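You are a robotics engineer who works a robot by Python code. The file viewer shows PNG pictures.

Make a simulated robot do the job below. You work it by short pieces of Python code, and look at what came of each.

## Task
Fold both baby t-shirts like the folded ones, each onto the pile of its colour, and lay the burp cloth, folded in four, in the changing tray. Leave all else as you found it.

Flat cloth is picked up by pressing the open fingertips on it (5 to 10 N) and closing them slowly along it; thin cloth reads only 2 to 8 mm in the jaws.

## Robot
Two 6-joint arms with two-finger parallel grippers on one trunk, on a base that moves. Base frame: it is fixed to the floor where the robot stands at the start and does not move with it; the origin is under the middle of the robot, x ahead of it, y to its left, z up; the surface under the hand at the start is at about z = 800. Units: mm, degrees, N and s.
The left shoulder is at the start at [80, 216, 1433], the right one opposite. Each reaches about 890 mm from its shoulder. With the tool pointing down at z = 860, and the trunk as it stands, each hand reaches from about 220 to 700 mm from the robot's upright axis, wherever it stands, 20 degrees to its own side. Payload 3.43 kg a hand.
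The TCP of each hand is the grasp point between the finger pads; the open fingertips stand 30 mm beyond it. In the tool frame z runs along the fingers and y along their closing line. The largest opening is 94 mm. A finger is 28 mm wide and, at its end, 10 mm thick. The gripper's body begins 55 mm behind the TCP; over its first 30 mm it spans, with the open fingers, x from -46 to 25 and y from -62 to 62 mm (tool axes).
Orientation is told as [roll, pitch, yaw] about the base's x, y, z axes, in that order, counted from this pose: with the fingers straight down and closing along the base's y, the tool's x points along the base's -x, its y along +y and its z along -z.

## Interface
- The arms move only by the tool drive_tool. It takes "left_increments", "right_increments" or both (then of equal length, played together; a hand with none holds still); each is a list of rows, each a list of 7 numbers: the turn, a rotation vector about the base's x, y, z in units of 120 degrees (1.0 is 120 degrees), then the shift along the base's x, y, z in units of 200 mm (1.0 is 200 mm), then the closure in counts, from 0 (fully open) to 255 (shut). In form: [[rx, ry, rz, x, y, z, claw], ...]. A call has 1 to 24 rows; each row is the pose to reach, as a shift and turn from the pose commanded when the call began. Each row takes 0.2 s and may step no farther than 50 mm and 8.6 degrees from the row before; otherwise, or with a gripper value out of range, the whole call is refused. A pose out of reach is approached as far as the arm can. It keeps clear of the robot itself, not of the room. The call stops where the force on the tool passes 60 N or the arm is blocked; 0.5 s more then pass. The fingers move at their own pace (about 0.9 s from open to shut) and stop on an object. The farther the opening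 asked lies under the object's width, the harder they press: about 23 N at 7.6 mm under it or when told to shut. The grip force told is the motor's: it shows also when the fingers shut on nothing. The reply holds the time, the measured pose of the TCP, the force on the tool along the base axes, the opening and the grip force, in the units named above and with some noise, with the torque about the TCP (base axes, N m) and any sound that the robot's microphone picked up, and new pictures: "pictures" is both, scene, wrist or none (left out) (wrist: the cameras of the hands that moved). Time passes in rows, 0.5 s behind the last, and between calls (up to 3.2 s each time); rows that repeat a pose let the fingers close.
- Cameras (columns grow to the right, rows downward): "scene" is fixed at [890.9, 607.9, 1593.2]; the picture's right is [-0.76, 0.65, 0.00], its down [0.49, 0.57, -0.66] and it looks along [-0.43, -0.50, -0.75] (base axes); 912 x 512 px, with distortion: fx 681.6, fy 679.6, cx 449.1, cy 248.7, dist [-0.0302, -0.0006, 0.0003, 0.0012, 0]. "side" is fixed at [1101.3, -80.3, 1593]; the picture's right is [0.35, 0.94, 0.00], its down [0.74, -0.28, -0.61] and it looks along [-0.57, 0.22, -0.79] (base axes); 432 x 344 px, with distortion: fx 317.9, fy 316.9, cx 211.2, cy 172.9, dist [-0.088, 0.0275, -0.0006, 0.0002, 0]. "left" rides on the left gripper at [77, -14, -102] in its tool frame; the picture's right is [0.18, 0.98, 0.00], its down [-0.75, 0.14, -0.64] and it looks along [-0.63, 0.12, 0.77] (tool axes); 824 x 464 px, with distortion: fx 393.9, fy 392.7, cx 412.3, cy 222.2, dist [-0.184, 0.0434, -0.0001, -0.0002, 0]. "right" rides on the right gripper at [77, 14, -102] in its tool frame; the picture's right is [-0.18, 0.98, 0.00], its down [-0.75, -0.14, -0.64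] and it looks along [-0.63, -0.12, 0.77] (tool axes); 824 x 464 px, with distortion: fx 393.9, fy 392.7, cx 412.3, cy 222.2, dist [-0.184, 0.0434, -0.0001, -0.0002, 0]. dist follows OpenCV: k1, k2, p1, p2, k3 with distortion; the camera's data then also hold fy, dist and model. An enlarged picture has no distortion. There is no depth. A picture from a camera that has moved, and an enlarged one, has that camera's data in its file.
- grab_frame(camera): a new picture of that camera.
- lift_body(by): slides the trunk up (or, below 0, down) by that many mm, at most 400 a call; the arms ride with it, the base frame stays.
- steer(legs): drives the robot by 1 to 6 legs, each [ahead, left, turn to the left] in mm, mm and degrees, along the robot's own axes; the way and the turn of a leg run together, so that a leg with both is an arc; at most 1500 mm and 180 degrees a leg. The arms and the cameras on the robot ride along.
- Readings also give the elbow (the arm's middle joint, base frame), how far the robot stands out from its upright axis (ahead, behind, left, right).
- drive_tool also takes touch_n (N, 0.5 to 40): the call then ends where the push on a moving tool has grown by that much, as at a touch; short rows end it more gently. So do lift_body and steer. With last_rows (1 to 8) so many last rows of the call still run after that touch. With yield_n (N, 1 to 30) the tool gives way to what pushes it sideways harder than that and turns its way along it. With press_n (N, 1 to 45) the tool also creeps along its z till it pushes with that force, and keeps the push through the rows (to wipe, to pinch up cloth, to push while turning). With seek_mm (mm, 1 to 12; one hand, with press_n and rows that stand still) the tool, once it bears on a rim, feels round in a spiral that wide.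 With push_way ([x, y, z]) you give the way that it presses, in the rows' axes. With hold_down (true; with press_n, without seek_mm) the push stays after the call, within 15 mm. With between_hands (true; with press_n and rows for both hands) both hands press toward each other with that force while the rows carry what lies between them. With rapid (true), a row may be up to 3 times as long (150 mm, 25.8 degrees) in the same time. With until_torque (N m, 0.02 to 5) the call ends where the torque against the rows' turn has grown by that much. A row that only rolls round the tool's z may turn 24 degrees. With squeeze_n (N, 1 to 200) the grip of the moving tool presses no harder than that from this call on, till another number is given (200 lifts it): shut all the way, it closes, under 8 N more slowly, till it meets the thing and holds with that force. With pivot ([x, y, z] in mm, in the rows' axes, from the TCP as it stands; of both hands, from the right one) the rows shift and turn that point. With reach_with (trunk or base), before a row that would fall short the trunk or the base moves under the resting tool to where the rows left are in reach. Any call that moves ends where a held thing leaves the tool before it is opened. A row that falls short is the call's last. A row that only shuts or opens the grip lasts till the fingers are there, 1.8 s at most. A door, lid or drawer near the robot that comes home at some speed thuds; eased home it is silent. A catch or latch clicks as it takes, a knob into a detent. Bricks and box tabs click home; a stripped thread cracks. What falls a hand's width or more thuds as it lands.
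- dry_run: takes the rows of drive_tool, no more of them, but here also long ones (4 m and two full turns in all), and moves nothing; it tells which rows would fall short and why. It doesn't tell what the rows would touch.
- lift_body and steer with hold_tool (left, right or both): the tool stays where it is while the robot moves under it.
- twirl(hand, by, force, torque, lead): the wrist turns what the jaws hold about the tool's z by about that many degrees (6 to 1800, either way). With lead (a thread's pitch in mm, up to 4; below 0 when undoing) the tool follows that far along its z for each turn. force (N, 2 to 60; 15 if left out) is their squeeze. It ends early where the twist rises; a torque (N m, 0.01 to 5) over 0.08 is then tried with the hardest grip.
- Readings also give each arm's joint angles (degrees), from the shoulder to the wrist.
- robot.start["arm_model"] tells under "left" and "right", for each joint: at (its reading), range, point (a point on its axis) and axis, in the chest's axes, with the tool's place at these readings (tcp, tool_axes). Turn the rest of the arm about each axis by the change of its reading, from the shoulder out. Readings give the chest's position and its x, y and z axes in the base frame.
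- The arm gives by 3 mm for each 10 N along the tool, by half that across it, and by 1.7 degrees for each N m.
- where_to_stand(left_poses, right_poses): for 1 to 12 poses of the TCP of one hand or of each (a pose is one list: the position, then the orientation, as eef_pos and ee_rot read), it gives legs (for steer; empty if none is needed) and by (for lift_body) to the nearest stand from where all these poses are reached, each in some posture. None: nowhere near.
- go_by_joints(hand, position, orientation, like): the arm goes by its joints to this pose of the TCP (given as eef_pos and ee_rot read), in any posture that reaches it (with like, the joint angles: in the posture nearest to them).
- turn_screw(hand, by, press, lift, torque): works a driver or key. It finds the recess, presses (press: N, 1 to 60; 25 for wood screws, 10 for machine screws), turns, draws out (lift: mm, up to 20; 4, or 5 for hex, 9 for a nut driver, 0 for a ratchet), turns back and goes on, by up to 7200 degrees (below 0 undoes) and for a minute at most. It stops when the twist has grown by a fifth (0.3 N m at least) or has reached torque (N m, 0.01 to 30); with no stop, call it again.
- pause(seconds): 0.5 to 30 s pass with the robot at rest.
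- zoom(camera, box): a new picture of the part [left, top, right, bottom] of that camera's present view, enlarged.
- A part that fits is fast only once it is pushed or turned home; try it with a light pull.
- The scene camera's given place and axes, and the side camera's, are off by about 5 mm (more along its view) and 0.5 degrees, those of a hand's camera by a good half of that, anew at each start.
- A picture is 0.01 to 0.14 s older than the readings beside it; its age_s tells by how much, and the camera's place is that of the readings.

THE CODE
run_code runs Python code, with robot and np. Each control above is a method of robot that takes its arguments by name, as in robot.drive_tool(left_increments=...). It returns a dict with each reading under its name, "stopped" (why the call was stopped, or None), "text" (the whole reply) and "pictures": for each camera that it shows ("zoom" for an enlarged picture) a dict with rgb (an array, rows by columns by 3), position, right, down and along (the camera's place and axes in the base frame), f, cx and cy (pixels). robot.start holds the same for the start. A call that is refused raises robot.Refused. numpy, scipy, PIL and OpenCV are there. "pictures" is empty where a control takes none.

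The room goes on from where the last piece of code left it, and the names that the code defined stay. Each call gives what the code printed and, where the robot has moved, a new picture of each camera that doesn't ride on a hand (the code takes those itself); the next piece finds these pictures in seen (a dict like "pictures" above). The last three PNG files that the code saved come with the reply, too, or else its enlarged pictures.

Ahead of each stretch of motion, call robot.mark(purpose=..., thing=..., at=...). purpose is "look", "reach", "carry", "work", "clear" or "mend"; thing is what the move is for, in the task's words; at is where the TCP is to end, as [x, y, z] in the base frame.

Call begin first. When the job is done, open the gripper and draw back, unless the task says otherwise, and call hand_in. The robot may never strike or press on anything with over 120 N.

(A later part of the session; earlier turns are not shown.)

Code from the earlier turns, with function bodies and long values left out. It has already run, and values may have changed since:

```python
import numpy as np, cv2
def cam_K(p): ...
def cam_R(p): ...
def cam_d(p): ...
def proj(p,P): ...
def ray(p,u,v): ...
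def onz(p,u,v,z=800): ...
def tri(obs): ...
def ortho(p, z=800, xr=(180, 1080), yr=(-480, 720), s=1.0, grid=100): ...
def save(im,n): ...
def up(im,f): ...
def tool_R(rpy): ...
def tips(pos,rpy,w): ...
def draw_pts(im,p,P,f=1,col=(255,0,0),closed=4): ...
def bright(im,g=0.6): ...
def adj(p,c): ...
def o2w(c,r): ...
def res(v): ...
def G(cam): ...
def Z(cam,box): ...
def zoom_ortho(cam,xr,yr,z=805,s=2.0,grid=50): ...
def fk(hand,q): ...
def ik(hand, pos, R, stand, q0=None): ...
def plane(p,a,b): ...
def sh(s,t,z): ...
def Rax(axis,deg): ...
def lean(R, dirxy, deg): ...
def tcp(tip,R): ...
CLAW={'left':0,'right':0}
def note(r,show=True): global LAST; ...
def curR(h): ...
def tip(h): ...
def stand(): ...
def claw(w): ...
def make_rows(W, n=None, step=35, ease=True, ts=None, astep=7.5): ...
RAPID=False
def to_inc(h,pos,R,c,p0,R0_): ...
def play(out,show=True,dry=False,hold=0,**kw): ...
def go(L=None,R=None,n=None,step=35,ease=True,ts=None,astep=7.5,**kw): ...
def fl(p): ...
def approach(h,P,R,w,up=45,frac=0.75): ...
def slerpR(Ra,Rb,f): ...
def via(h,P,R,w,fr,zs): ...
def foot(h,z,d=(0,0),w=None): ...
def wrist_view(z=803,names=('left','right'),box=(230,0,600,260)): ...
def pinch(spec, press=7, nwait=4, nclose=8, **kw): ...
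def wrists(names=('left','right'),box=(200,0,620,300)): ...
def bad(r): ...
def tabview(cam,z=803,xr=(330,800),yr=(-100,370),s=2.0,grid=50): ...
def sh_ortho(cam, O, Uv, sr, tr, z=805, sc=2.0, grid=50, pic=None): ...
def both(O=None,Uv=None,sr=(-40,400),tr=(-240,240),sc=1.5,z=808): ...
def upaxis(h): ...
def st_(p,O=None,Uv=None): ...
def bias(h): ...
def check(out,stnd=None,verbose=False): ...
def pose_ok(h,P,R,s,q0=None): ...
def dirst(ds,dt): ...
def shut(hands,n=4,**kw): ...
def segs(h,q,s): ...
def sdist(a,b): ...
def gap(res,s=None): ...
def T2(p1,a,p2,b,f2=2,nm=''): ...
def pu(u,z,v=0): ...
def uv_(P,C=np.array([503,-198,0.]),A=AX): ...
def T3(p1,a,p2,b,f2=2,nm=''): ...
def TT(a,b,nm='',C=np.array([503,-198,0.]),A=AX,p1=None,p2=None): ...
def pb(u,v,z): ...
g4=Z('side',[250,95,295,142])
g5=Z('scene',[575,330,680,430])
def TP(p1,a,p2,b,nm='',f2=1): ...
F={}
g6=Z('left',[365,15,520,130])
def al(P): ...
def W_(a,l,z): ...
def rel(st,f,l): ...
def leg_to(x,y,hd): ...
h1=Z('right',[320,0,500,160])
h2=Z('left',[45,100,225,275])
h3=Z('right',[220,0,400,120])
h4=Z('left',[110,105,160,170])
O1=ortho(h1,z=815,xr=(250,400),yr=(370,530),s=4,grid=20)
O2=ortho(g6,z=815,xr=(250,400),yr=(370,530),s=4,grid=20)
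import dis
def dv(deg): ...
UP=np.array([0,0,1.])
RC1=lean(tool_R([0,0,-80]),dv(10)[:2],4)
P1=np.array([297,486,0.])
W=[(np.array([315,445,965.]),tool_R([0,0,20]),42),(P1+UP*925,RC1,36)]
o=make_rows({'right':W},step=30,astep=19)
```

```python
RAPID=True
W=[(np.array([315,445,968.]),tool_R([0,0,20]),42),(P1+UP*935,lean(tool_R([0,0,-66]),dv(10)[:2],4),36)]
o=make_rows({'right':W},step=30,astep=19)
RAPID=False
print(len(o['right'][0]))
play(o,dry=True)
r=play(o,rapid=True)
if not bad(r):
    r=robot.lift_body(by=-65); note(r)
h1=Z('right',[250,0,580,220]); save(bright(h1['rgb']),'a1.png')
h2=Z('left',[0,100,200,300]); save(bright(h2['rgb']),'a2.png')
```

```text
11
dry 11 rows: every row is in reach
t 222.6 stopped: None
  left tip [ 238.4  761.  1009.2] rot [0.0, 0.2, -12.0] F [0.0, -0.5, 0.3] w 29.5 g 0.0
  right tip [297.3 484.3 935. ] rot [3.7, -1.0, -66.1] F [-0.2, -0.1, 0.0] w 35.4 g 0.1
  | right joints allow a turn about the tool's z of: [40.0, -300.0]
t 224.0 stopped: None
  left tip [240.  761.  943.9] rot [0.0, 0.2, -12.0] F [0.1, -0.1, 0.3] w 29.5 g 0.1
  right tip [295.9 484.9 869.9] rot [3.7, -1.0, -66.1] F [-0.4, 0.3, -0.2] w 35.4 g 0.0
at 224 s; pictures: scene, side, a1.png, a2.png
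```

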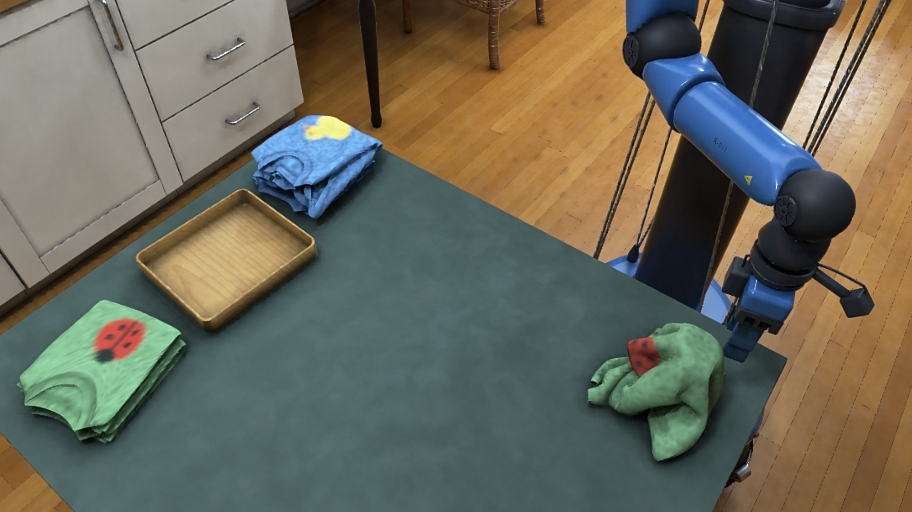

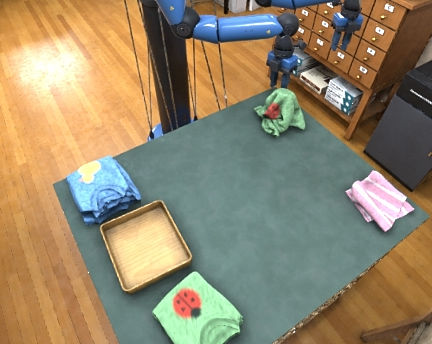

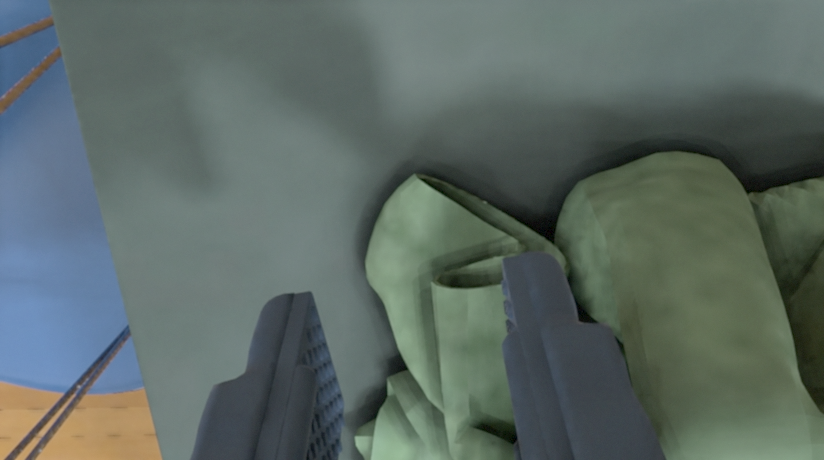

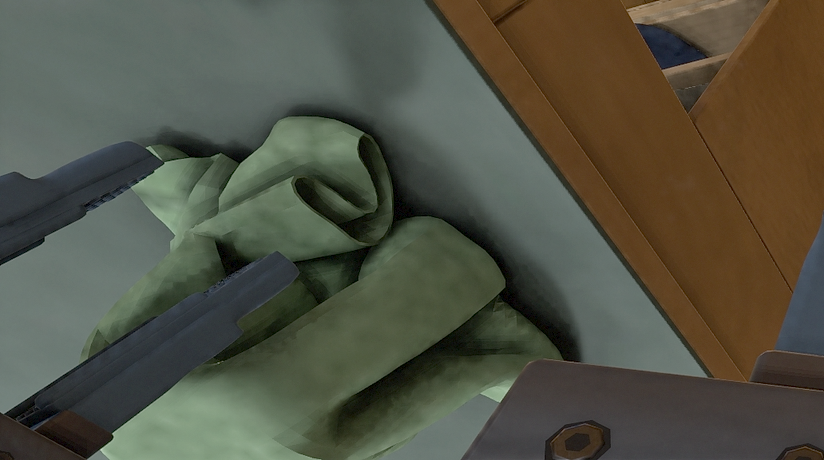

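```python
def foot(P,R,w):
    out=[]
    for sgn in (-1,1):
        out.append(np.array([P+R[:,0]*a+R[:,1]*sgn*(w/2+b) for a,b in [(-14,0),(14,0),(14,10),(-14,10)]]))
    return out
def overlay(p,polys,f=1,br=True,pts=[]):
    im=np.ascontiguousarray(bright(p['rgb']) if br else p['rgb']).astype(np.uint8)
    if f!=1: im=cv2.resize(im,None,fx=f,fy=f,interpolation=cv2.INTER_CUBIC)
    for Q in polys:
        q=np.array([proj(p,x)[0] for x in Q])*f; cv2.polylines(im,[np.int32(np.round(q))],True,(255,0,0),1)
    for x in pts:
        q=proj(p,np.array(x,float))[0]*f; cv2.circle(im,(int(q[0]),int(q[1])),4,(255,255,0),1)
    return im
import cv2
TP(h1,(416,176),h2,(362,133),'top'); TP(h1,(434,283),h2,(294,178),'under'); print(onz(h1,416,176,806),onz(h1,366,262,804))
Pg=np.array([298,485,804.])
fp=foot(Pg,RC1,36)
save(overlay(h1,fp+[q+UP*21 for q in fp[:]][:0],pts=[F['top'],F['under']]),'a1.png'); save(overlay(h2,fp+[q+UP*21 for q in fp]),'a2.png')
```

```text
top [298. 499. 813.] err 1.2
under [306. 481. 832.] err 0.9
[299.89935815 497.24454818 806.        ] [292.05979055 470.30456982 804.        ]
at 224 s; pictures: a1.png, a2.png
```

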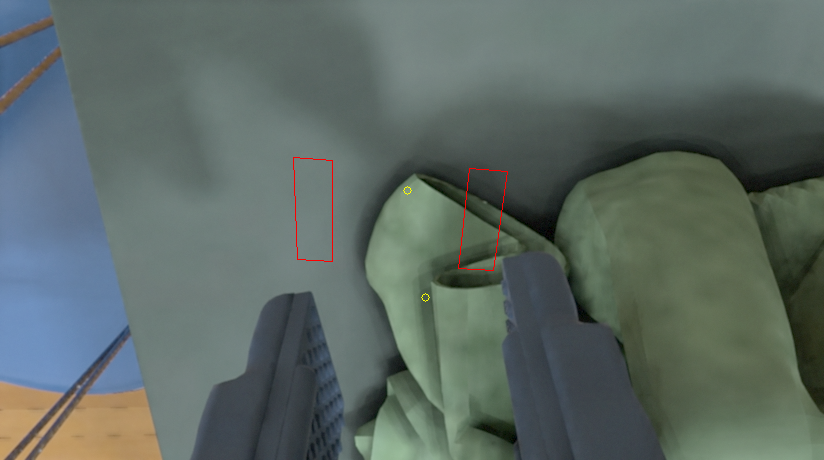

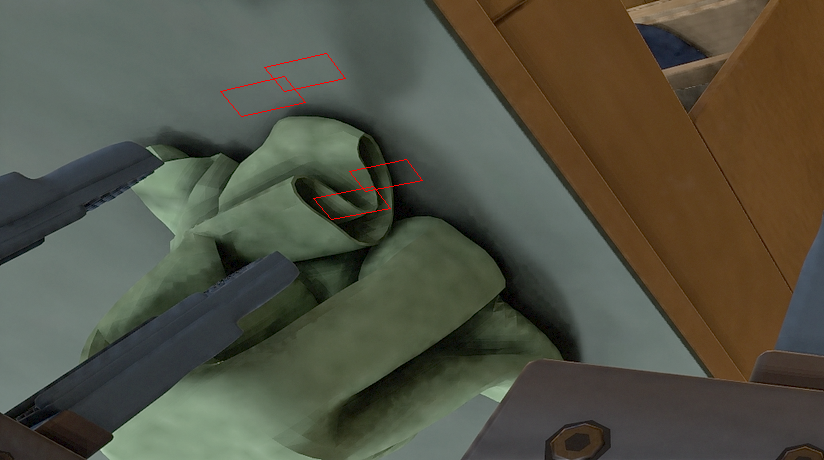

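```python
robot.mark(purpose="reach", thing="green t-shirt's sleeve end", at=[305,488,834])
W=[(np.array([297.5,495,838.]),RC1,36),(np.array([299,486.5,811.]),RC1,36)]
o=make_rows({'right':W},step=16,astep=5)
r=play(o)
h1=Z('right',[250,0,580,220]); save(bright(h1['rgb']),'a1.png')
h2=Z('left',[0,100,200,300]); save(bright(h2['rgb']),'a2.png')
```

```text
t 225.8 stopped: None
  left tip [239.8 760.8 943.4] rot [0.0, 0.2, -12.0] F [0.5, -0.1, -0.5] w 29.5 g 0.0
  right tip [299.2 485.2 813.2] rot [4.0, -0.3, -79.6] F [-0.1, -0.5, -0.3] w 35.4 g 0.1
  | right joints allow a turn about the tool's z of: [20.0, -310.0]
at 226 s; pictures: scene, side, a1.png, a2.png
```

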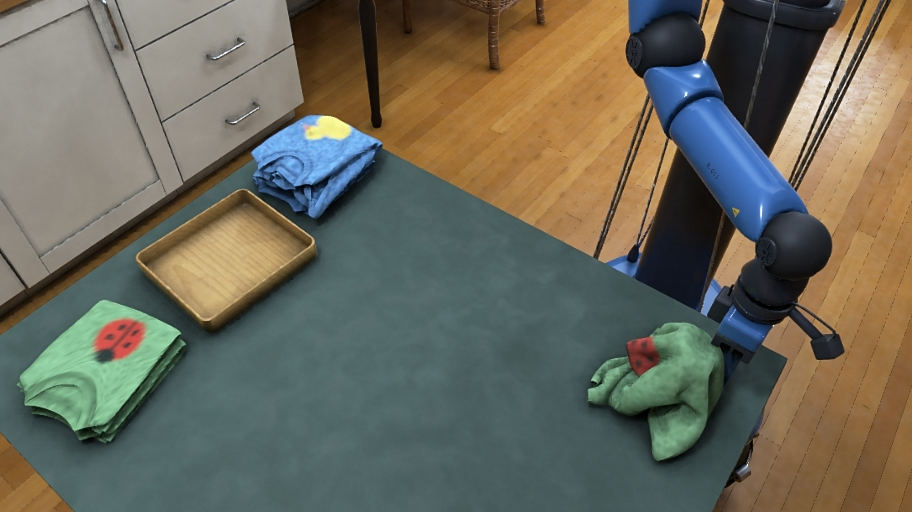

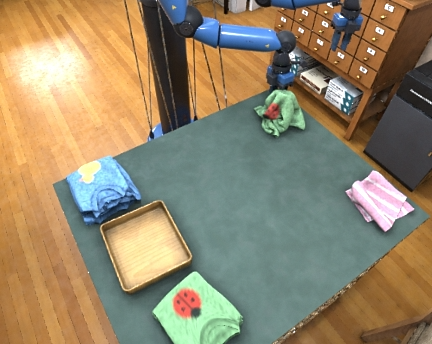

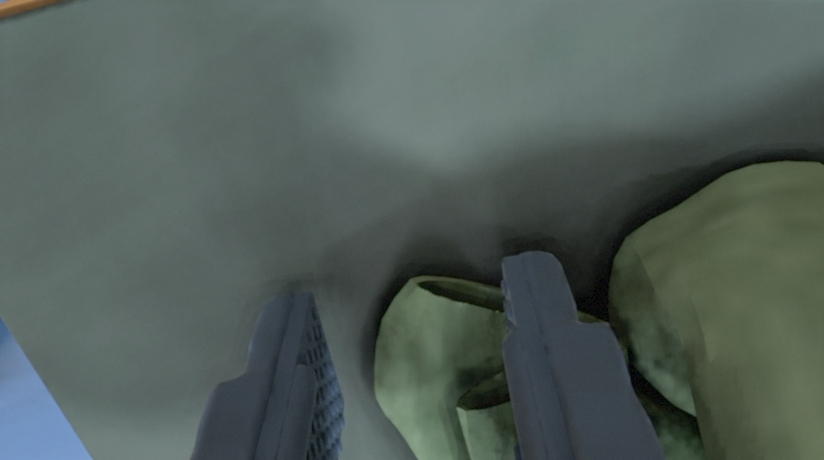

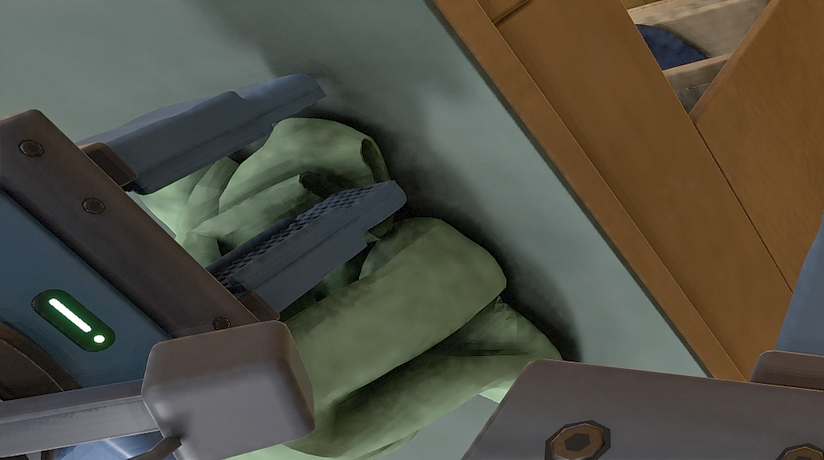

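```python
r=pinch({'right':(np.array([0,0.5,-8.]),dv(10)*14)},press=7,nwait=5,nclose=7)
print(bias('right'))
h1=Z('right',[250,0,580,220]); save(bright(h1['rgb']),'a1.png')
h2=Z('left',[0,100,200,300]); save(bright(h2['rgb']),'a2.png')
```

```text
t 228.7 stopped: None
  left tip [239.1 760.4 944.1] rot [0.0, 0.2, -12.0] F [0.0, 0.3, -0.2] w 29.5 g 0.0
  right tip [314.6 488.5 801.8] rot [4.3, -0.2, -79.9] F [-2.5, 0.3, 7.5] w 4.6 g 3.4
  | right joints allow a turn about the tool's z of: [20.0, -310.0]
[-2.    0.24  4.5 ]
at 229 s; pictures: scene, side, a1.png, a2.png
```

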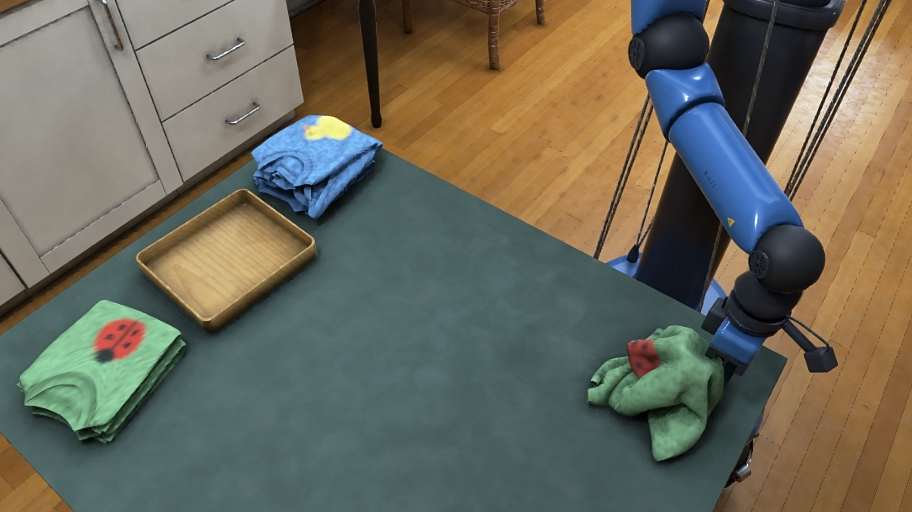

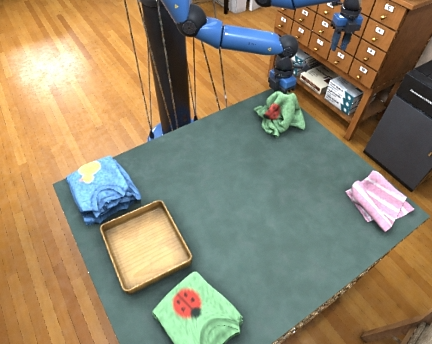

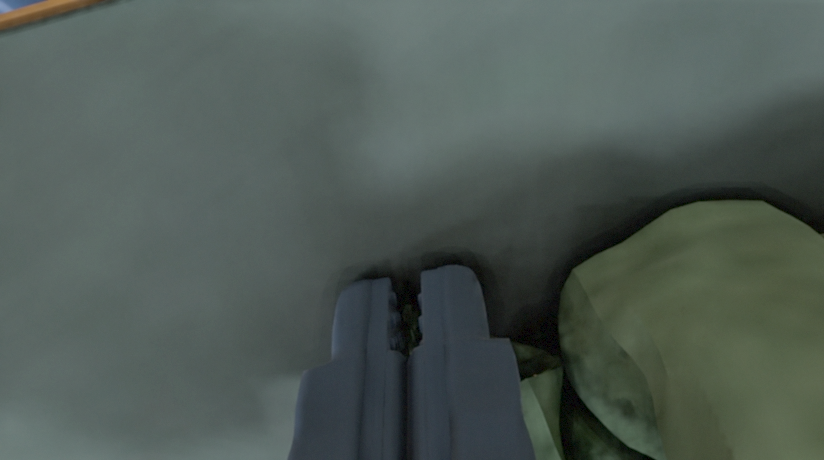

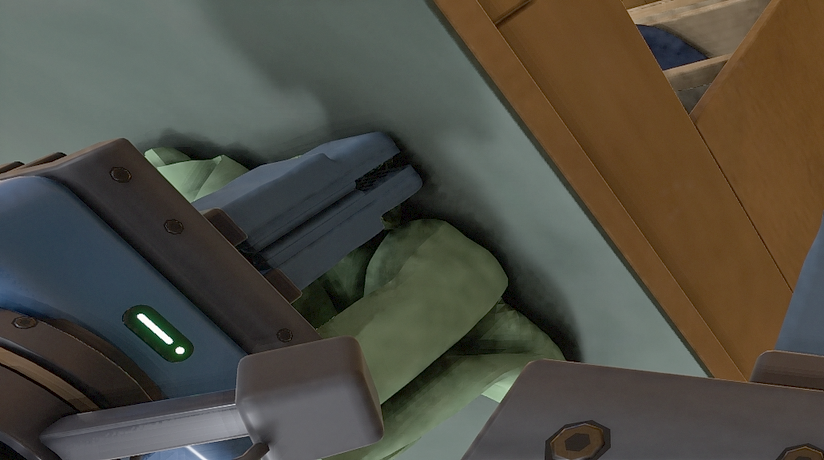

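```python
b=bias('right')
WR=[(np.array([308,484,850.])+b,RC1,None),(np.array([302,430,892.])+b,lean(tool_R([0,0,-50]),dv(40)[:2],6),None),(np.array([325,325,895.])+b,lean(tool_R([0,0,-5]),dv(70)[:2],12),None)]
WL=[(np.array([275,735,950.]),None,None),(np.array([350,660,958.]),tool_R([0,0,-2]),None),(np.array([440,540,955.]),tool_R([0,0,8]),34)]
o=make_rows({'left':WL,'right':WR},step=28,astep=6.5)
play(o,dry=True); print(gap(check(o)))
robot.mark(purpose="work", thing="spread the green t-shirt", at=[325,325,925])
r=play(o)
g1=Z('scene',[520,260,780,480]); save(g1['rgb'],'a1.png')
g2=Z('side',[215,60,325,150]); save(up(g2['rgb'],2),'a2.png')
g3=G('left'); save(bright(g3['rgb']),'a3.png')
```

```text
dry 16 rows: every row is in reach
left err 0.0 min [ -13.   13.    0.   81.   -0. -113.  -55.] max [  22.   26.    0.   99.    0. -107.   -1.] elbow z 1096.0
right err 0.0 min [-44.  -8.   0.  66.  -4. -99.  52.] max [-24.  19.   0. 114.   5. -83. 145.] elbow z 1076.0
arm gap [134 110  91  80  79  85  90  86  87  89  95 104 115 127 132 133]
78.83397365661202
t 232.9 stopped: None
  left tip [440.6 541.  954.9] rot [0.0, 0.1, 7.9] F [-0.1, -0.2, 0.1] w 33.7 g 0.1
  right tip [322.9 325.6 896.5] rot [11.3, -3.0, -5.2] F [-0.4, 0.6, 0.0] w 4.3 g 2.4
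  | left joints allow a turn about the tool's z of: [170.0, -170.0] | right joints allow a turn about the tool's z of: [120.0, -220.0]
at 233 s; pictures: scene, side, a1.png, a2.png, a3.png
```

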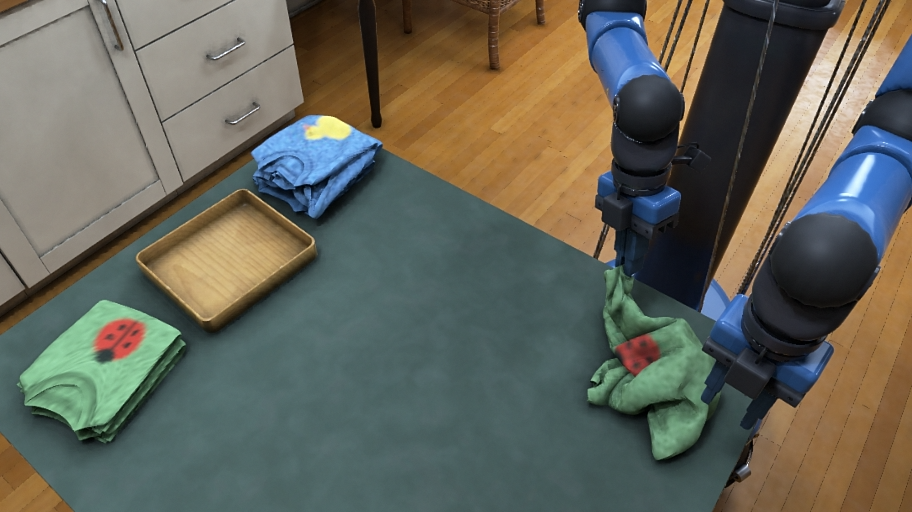

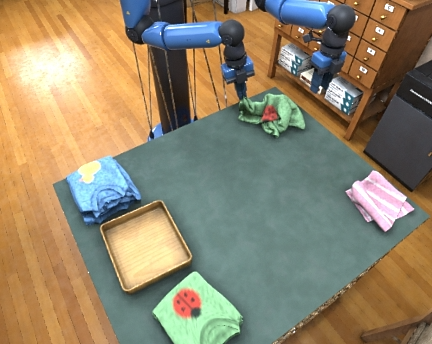

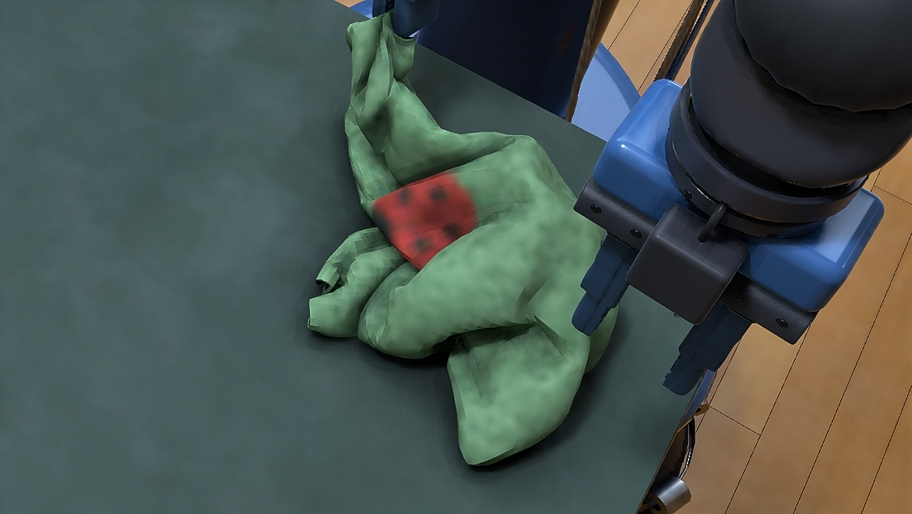

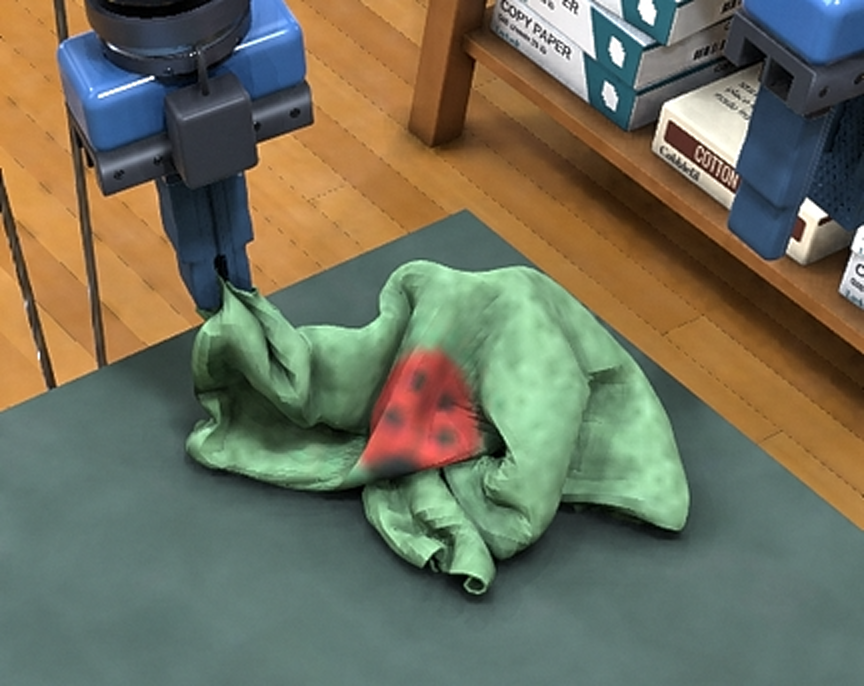

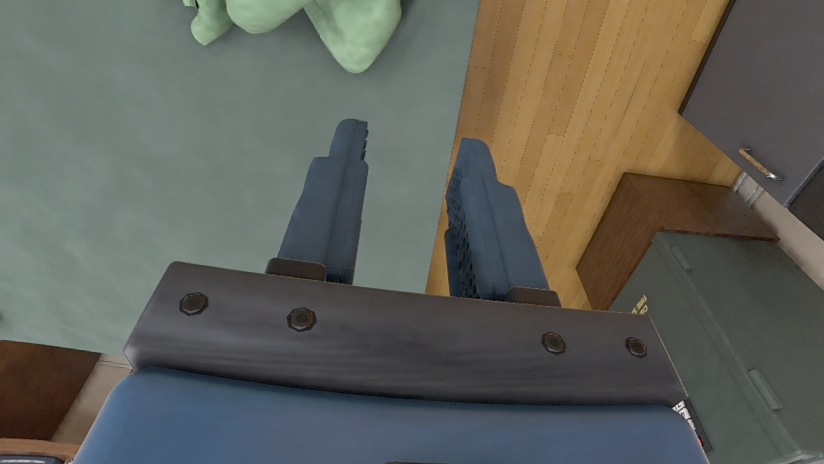

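```python
RC2=lean(tool_R([0,0,8]),dv(98)[:2],4)
P2=np.array([434,381,0.])
tr=tip('right')
Rr=lean(tool_R([0,0,5]),dv(72)[:2],27)
WL=[(np.array([440,450,935.]),tool_R([0,0,8]),34),(P2+UP*870,RC2,32)]
WR=[(tr+np.array([0,-3,0]),slerpR(curR('right'),Rr,0.7) if True else Rr,None),(tr+np.array([0,-5,0]),Rr,None)]
o=make_rows({'left':WL,'right':WR},step=28,astep=6.5)
play(o,dry=True); print(gap(check(o)))
o2=make_rows({'left':WL+[(P2+UP*803,RC2,32)],'right':WR+[WR[-1]]},step=28,astep=6.5)
print(gap(check(o2)))
```

```text
dry 9 rows: every row is in reach
left err 0.0 min [ -33.   25.    0.   66.   -4. -107.    0.] max [-14.  26.   0.  81.   0. -93.  19.] elbow z 1128.0
right err 0.0 min [-24. -17.   0. 114.   5. -93.  34.] max [-17.  -8.   0. 117.  15. -78.  50.] elbow z 1077.0
arm gap [126 110  93  78  61  42  24  11   7]
7.251947666410032
left err 0.0 min [ -33.   25.    0.   49.   -4. -107.    1.] max [-14.  29.   0.  81.   0. -79.  20.] elbow z 1128.0
right err 0.0 min [-24. -17.   0. 114.   5. -93.  34.] max [-17.  -9.   0. 117.  15. -78.  50.] elbow z 1077.0
arm gap [125 108  91  74  53  28  10   8  16  20  14]
7.862265472352604
at 233 s; pictures: scene, side
```

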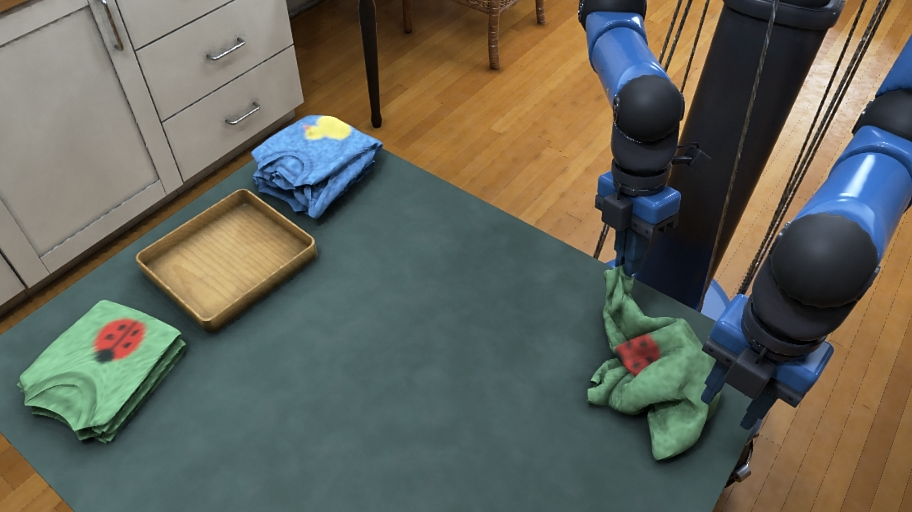

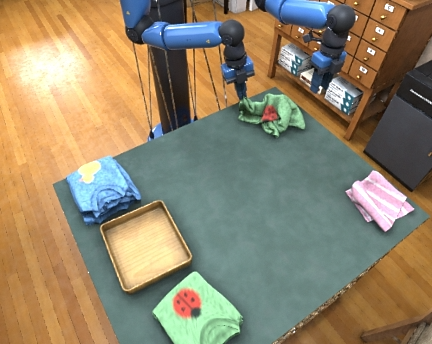

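```python
WR=[(np.array([319,296,886.]),slerpR(curR('right'),Rr,0.7),None),(np.array([316,284,880.]),Rr,None)]
o=make_rows({'left':WL,'right':WR},step=28,astep=6.5)
play(o,dry=True); print(gap(check(o)))
o2=make_rows({'left':WL+[(P2+UP*803,RC2,32)],'right':WR+[WR[-1]]},step=28,astep=6.5)
gp=gap(check(o2)); print(gp)
robot.mark(purpose="reach", thing="green t-shirt's other sleeve end", at=[434,390,833])
if gp>25:
    r=play(o)
g1=Z('scene',[520,280,740,470]); save(g1['rgb'],'a1.png')
g2=Z('side',[215,70,325,150]); save(up(g2['rgb'],2),'a2.png')
g3=Z('left',[250,0,580,220]); save(overlay(g3,foot(P2+UP*805,RC2,32)),'a3.png')
```

```text
dry 9 rows: every row is in reach
left err 0.0 min [ -33.   25.    0.   66.   -4. -107.    0.] max [-14.  26.   0.  81.   0. -93.  19.] elbow z 1128.0
right err 0.0 min [-24. -21.   0. 114.   5. -93.  26.] max [-11.  -9.   0. 118.  17. -76.  50.] elbow z 1078.0
arm gap [130 122 113 104  91  75  58  44  38]
37.5655439412964
left err 0.0 min [ -33.   25.    0.   49.   -4. -107.    1.] max [-14.  29.   0.  81.   0. -79.  20.] elbow z 1128.0
right err 0.0 min [-23. -21.   0. 114.   5. -93.  26.] max [-11.  -9.   0. 118.  17. -76.  50.] elbow z 1078.0
arm gap [130 122 112 101  84  62  44  37  39  47  50]
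37.321234610661236
t 235.3 stopped: None
  left tip [434.8 379.9 869.8] rot [4.1, -0.2, 8.0] F [-0.3, -1.2, 0.8] w 31.7 g 0.1
  right tip [314.8 284.2 881.8] rot [25.2, -10.3, 2.8] F [0.0, -0.8, 0.1] w 4.3 g 2.7
  | left joints allow a turn about the tool's z of: [190.0, -150.0] | right joints allow a turn about the tool's z of: [140.0, -190.0]
at 235 s; pictures: scene, side, a1.png, a2.png, a3.png
```

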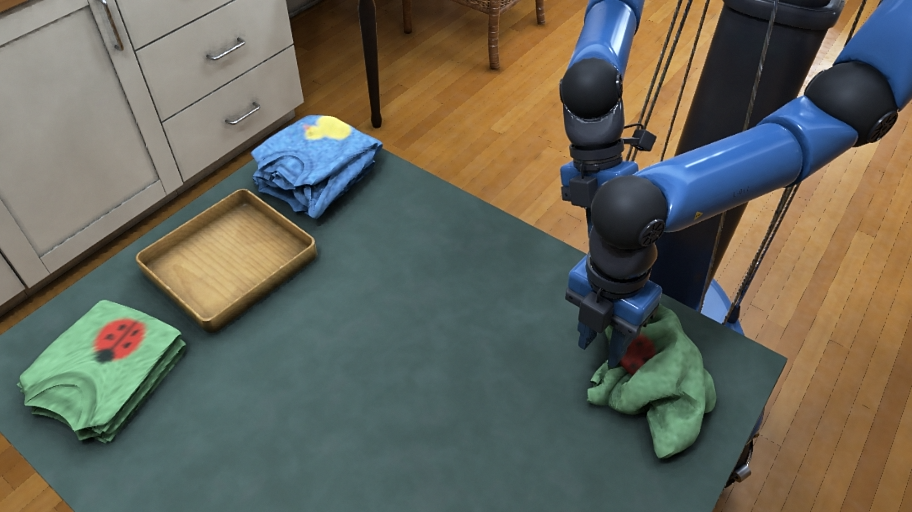

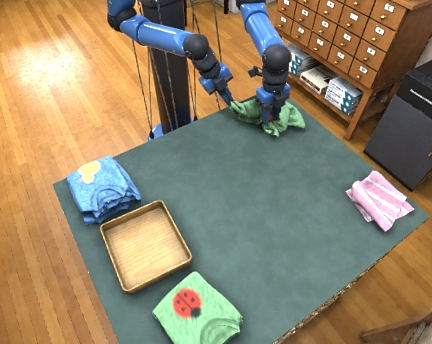

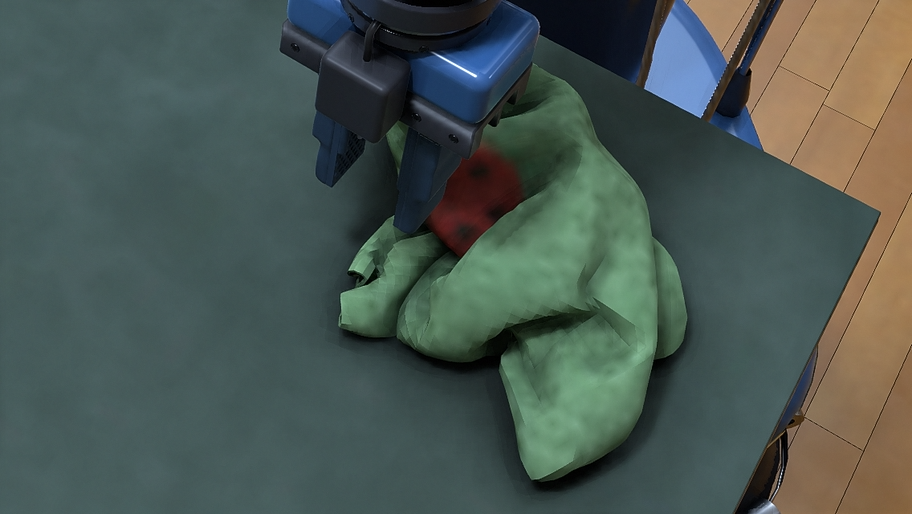

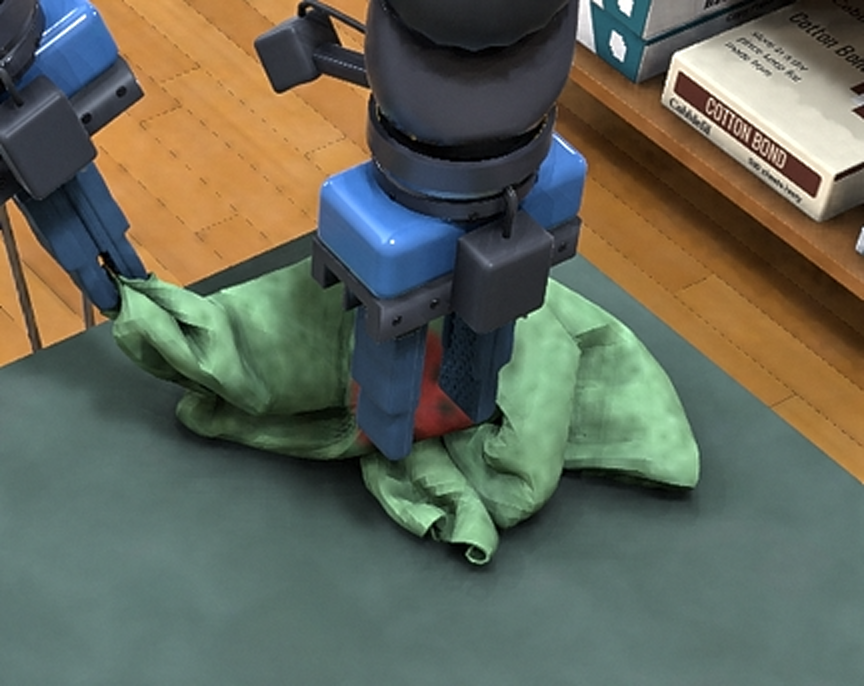

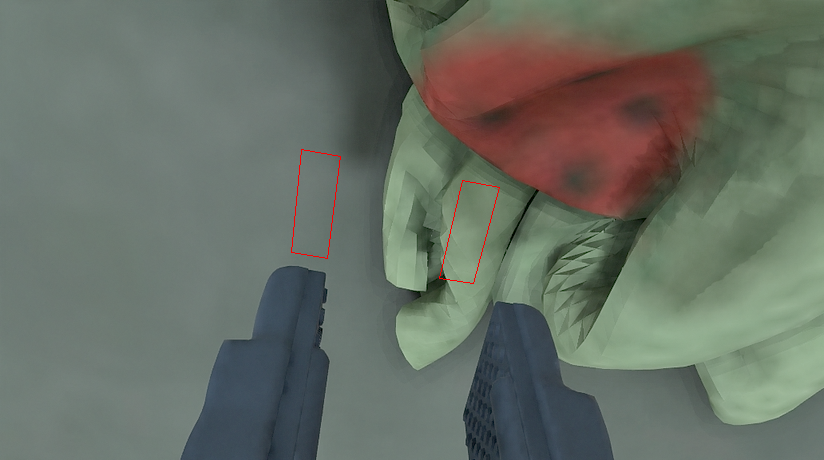

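```python
P2=np.array([436,380,0.])
r=go(L=[(P2+UP*815,RC2,32)],step=20)
r=pinch({'left':(np.array([0,0,-8.]),dv(98)*12)},press=7,nwait=5,nclose=7)
print(bias('left'))
g2=Z('side',[215,70,325,150]); save(up(g2['rgb'],2),'a2.png')
g3=Z('left',[250,0,580,220]); save(bright(g3['rgb']),'a3.png')
g4=Z('right',[200,0,620,260]); save(bright(g4['rgb']),'a1.png')
```

```text
t 236.7 stopped: None
  left tip [434.9 379.4 815.5] rot [3.8, 0.4, 8.1] F [-0.1, 0.5, -0.7] w 31.7 g 0.2
  right tip [314.9 284.2 881.6] rot [25.2, -10.3, 2.8] F [-0.1, -0.6, 0.4] w 4.3 g 2.7
  | left joints allow a turn about the tool's z of: [190.0, -150.0]
t 239.7 stopped: None
  left tip [434.2 390.5 804. ] rot [3.8, 0.4, 7.9] F [-1.0, -3.5, 6.8] w 4.0 g 4.7
  right tip [315.4 283.9 881. ] rot [25.2, -10.3, 2.8] F [-0.3, 0.8, -0.2] w 4.3 g 2.2
  | left joints allow a turn about the tool's z of: [190.0, -150.0]
[-0.8  -2.8   4.08]
at 240 s; pictures: scene, side, a2.png, a3.png, a1.png
```

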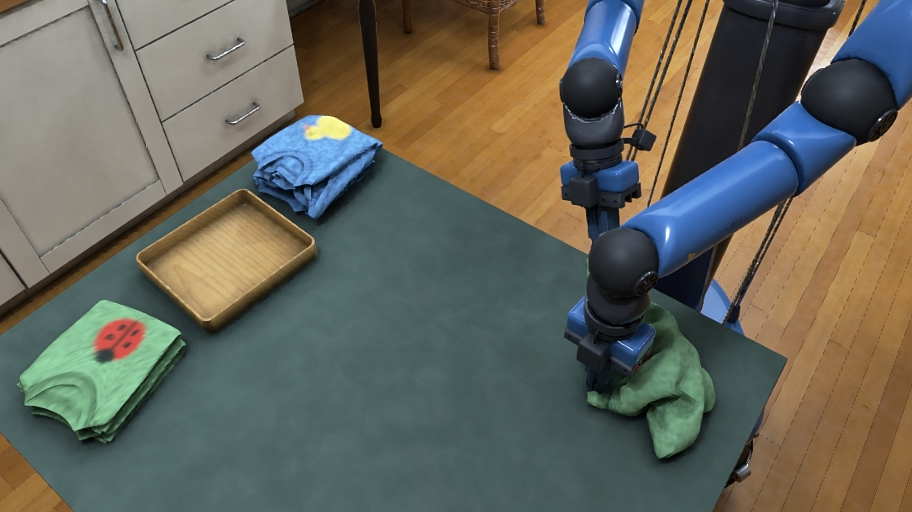

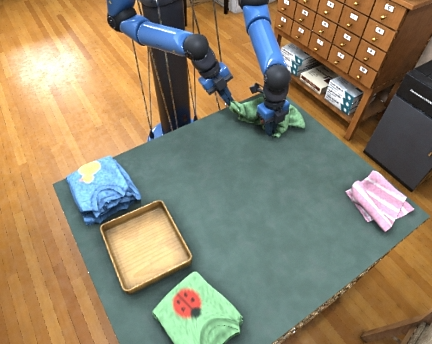

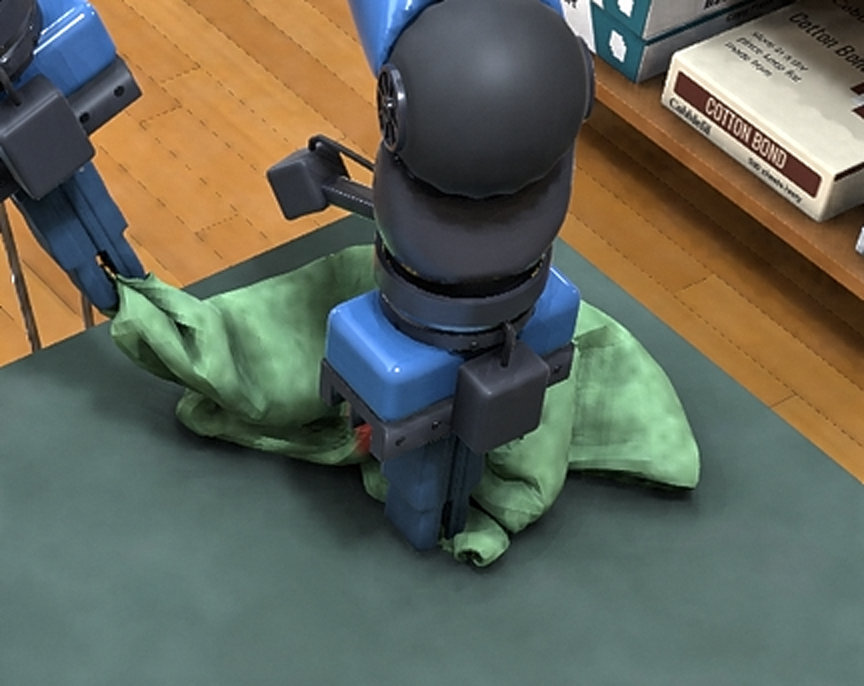

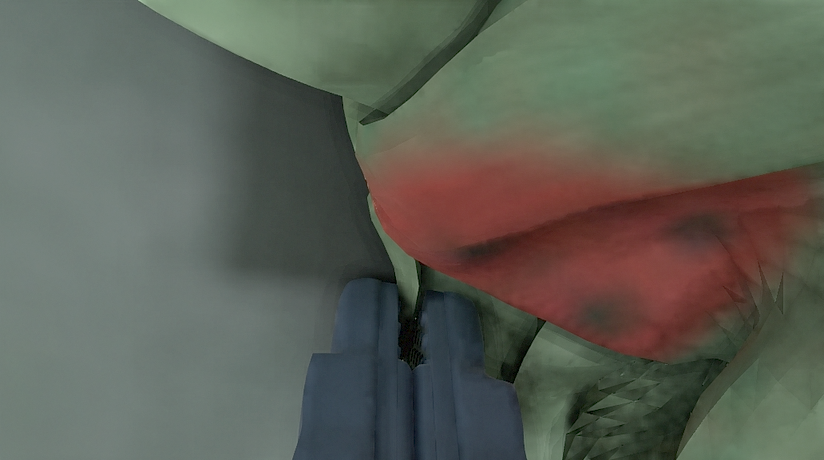

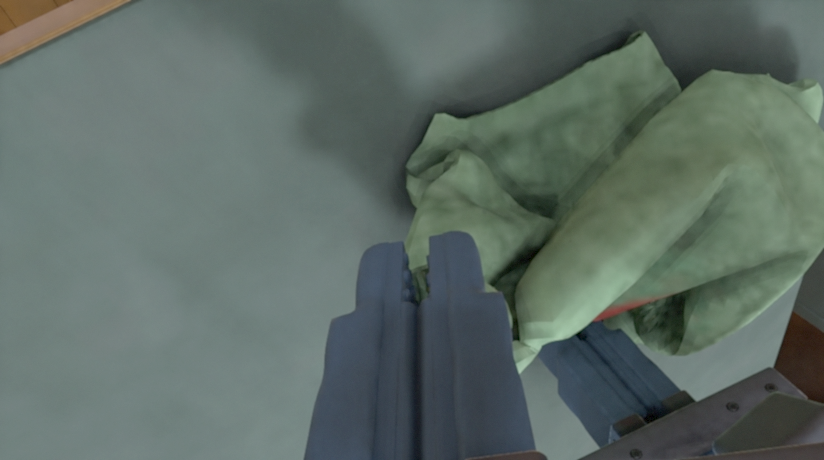

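```python
bl=bias('left')
def O_(yaw,d,deg): return lean(tool_R([0,0,yaw]),dv(d)[:2],deg)
WL=[(np.array([448,400,880.])+bl,O_(14,40,6),None),(np.array([510,480,1005.])+bl,O_(38,5,24),None),(np.array([575,585,1125.])+bl,O_(60,0,45),None)]
WR=[(np.array([325,278,915.]),O_(12,60,27),None),(np.array([368,272,1015.]),O_(38,35,32),None),(np.array([412,272,1125.]),O_(60,15,45),None)]
o=make_rows({'left':WL,'right':WR},step=26,astep=6)
play(o,dry=True); gp=gap(check(o)); print(gp)
```

```text
dry 18 rows: every row is in reach
left err 0.0 min [-31.  22.   0.  54.  -5. -94.  19.] max [ -7.  29.   0.  97.  10. -82.  48.] elbow z 1117.0
right err 0.0 min [-25. -22.   0. 119. -22. -98. -24.] max [-12.  -7.   0. 146.  16. -76.  26.] elbow z 1076.0
arm gap [ 58  54  52  53  57  65  75  88 101 114 126 139 149 158 167 177 186 191]
52.290851317149745
at 240 s; pictures: scene, side
```

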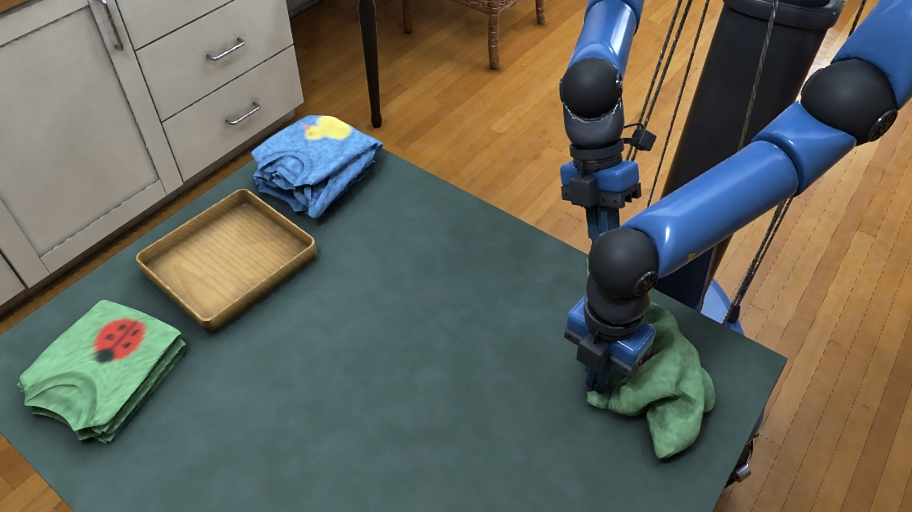

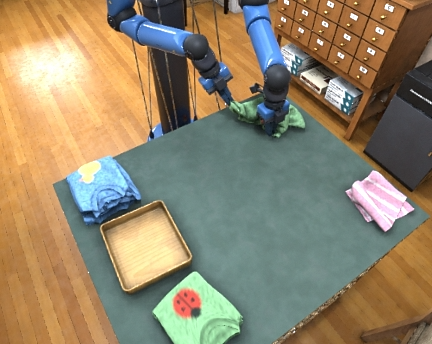

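```python
WL=[(np.array([450,400,880.])+bl,O_(14,40,6),None),(np.array([525,475,1005.])+bl,O_(36,5,24),None),(np.array([615,565,1125.])+bl,O_(58,0,45),None)]
WR=[(np.array([328,278,915.]),O_(12,60,27),None),(np.array([388,268,1015.]),O_(36,35,32),None),(np.array([452,258,1125.]),O_(58,15,43),None)]
o=make_rows({'left':WL,'right':WR},step=26,astep=6)
play(o,dry=True); gp=gap(check(o)); print(gp)
robot.mark(purpose="work", thing="spread the green t-shirt", at=[600,565,1145])
r=play(o)
g2=Z('side',[170,20,370,200]); save(up(g2['rgb'],2),'a2.png')
g3=G('left'); save(bright(g3['rgb']),'a3.png')
g4=G('right'); save(bright(g4['rgb']),'a1.png')
```

```text
dry 18 rows: every row is in reach
left err 0.0 min [-31.  23.   0.  54.  -5. -93.  19.] max [-11.  34.   0.  91.   8. -78.  48.] elbow z 1120.0
right err 0.0 min [-16. -22.   0. 119. -15. -99. -29.] max [-11.  -2.   0. 142.  16. -76.  26.] elbow z 1076.0
arm gap [ 58  53  52  52  56  63  73  85  98 110 122 134 147 160 171 181 190 194]
51.71924921714947
t 243.8 stopped: None
  left tip [ 612.8  564.8 1126.3] rot [-40.5, -22.2, 66.3] F [-0.6, -0.4, -0.3] w 3.5 g 3.9
  right tip [ 453.1  257.4 1126.5] rot [-32.3, -29.9, 66.6] F [1.1, 0.1, -1.0] w 2.8 g 22.7
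  | left joints allow a turn about the tool's z of: [220.0, -120.0] | right joints allow a turn about the tool's z of: [200.0, -140.0]
at 245 s; pictures: scene, side, a2.png, a3.png, a1.png
```

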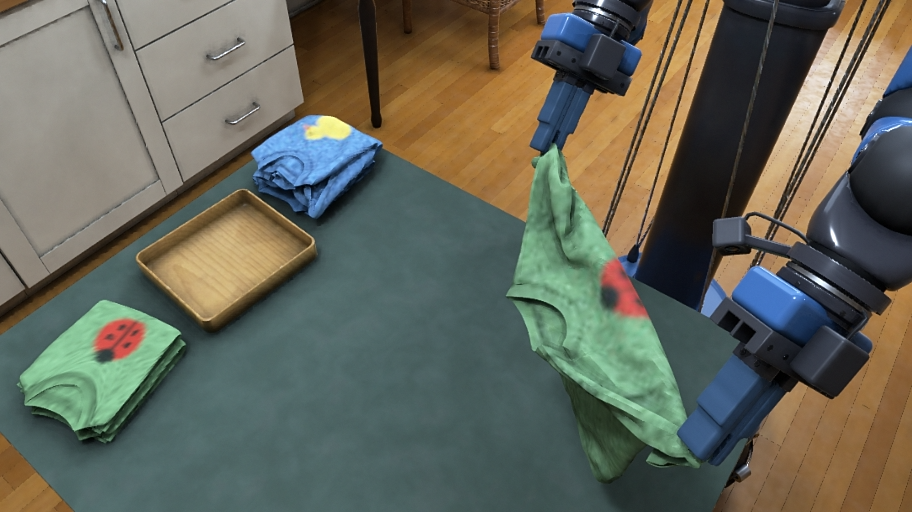

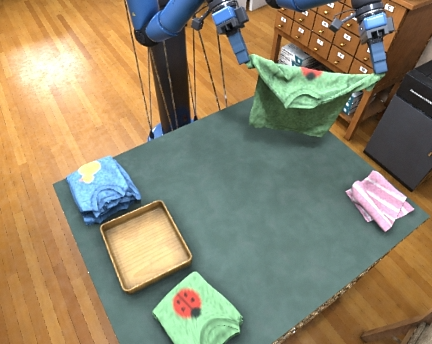

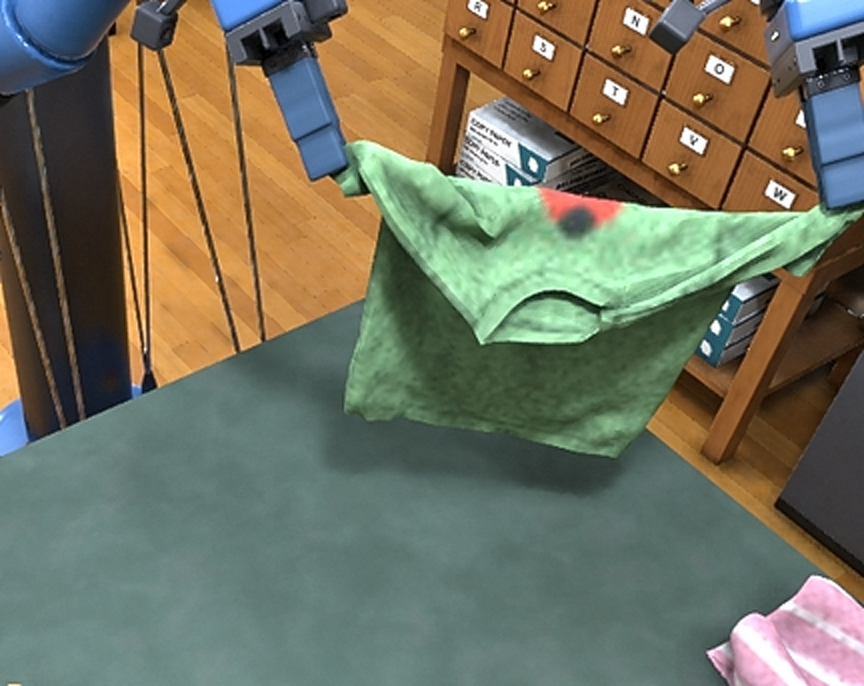

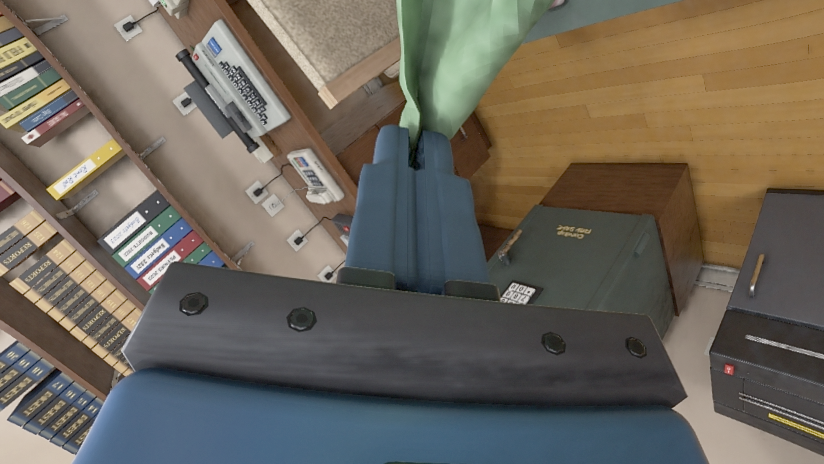

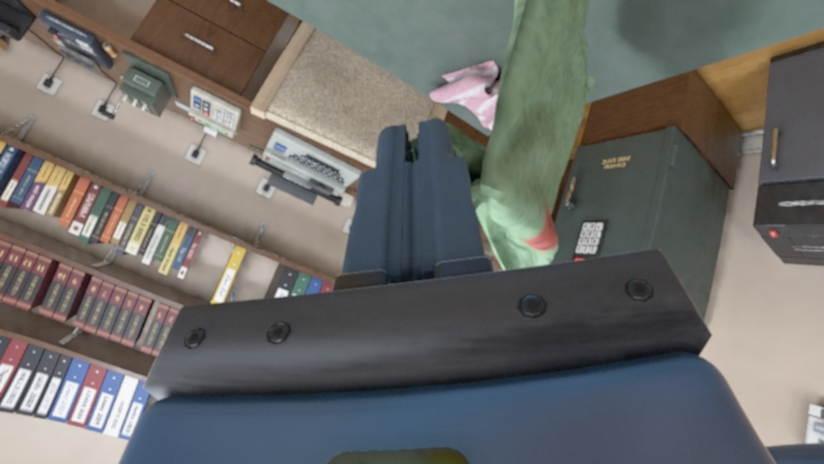

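```python
print(tip('left'),tip('right'),np.linalg.norm(tip('left')-tip('right')),stand(),CLAW)
g1=Z('scene',[480,110,760,500]); save(g1['rgb'],'a1.png')
g5=Z('side',[230,40,290,100]); save(up(g5['rgb'],2),'a2.png')
g6=Z('scene',[500,110,620,230]); save(g6['rgb'],'a3.png')
g2=Z('side',[230,40,400,160])
```

```text
[ 612.8047958   564.76111023 1126.27887452] [ 453.13230982  257.43444335 1126.51735794] 346.3308242464562 (-58.1, 233.7, 21.5, 1439.3) {'left': 255.0, 'right': 255.0}
at 250 s; pictures: a1.png, a2.png, a3.png
```

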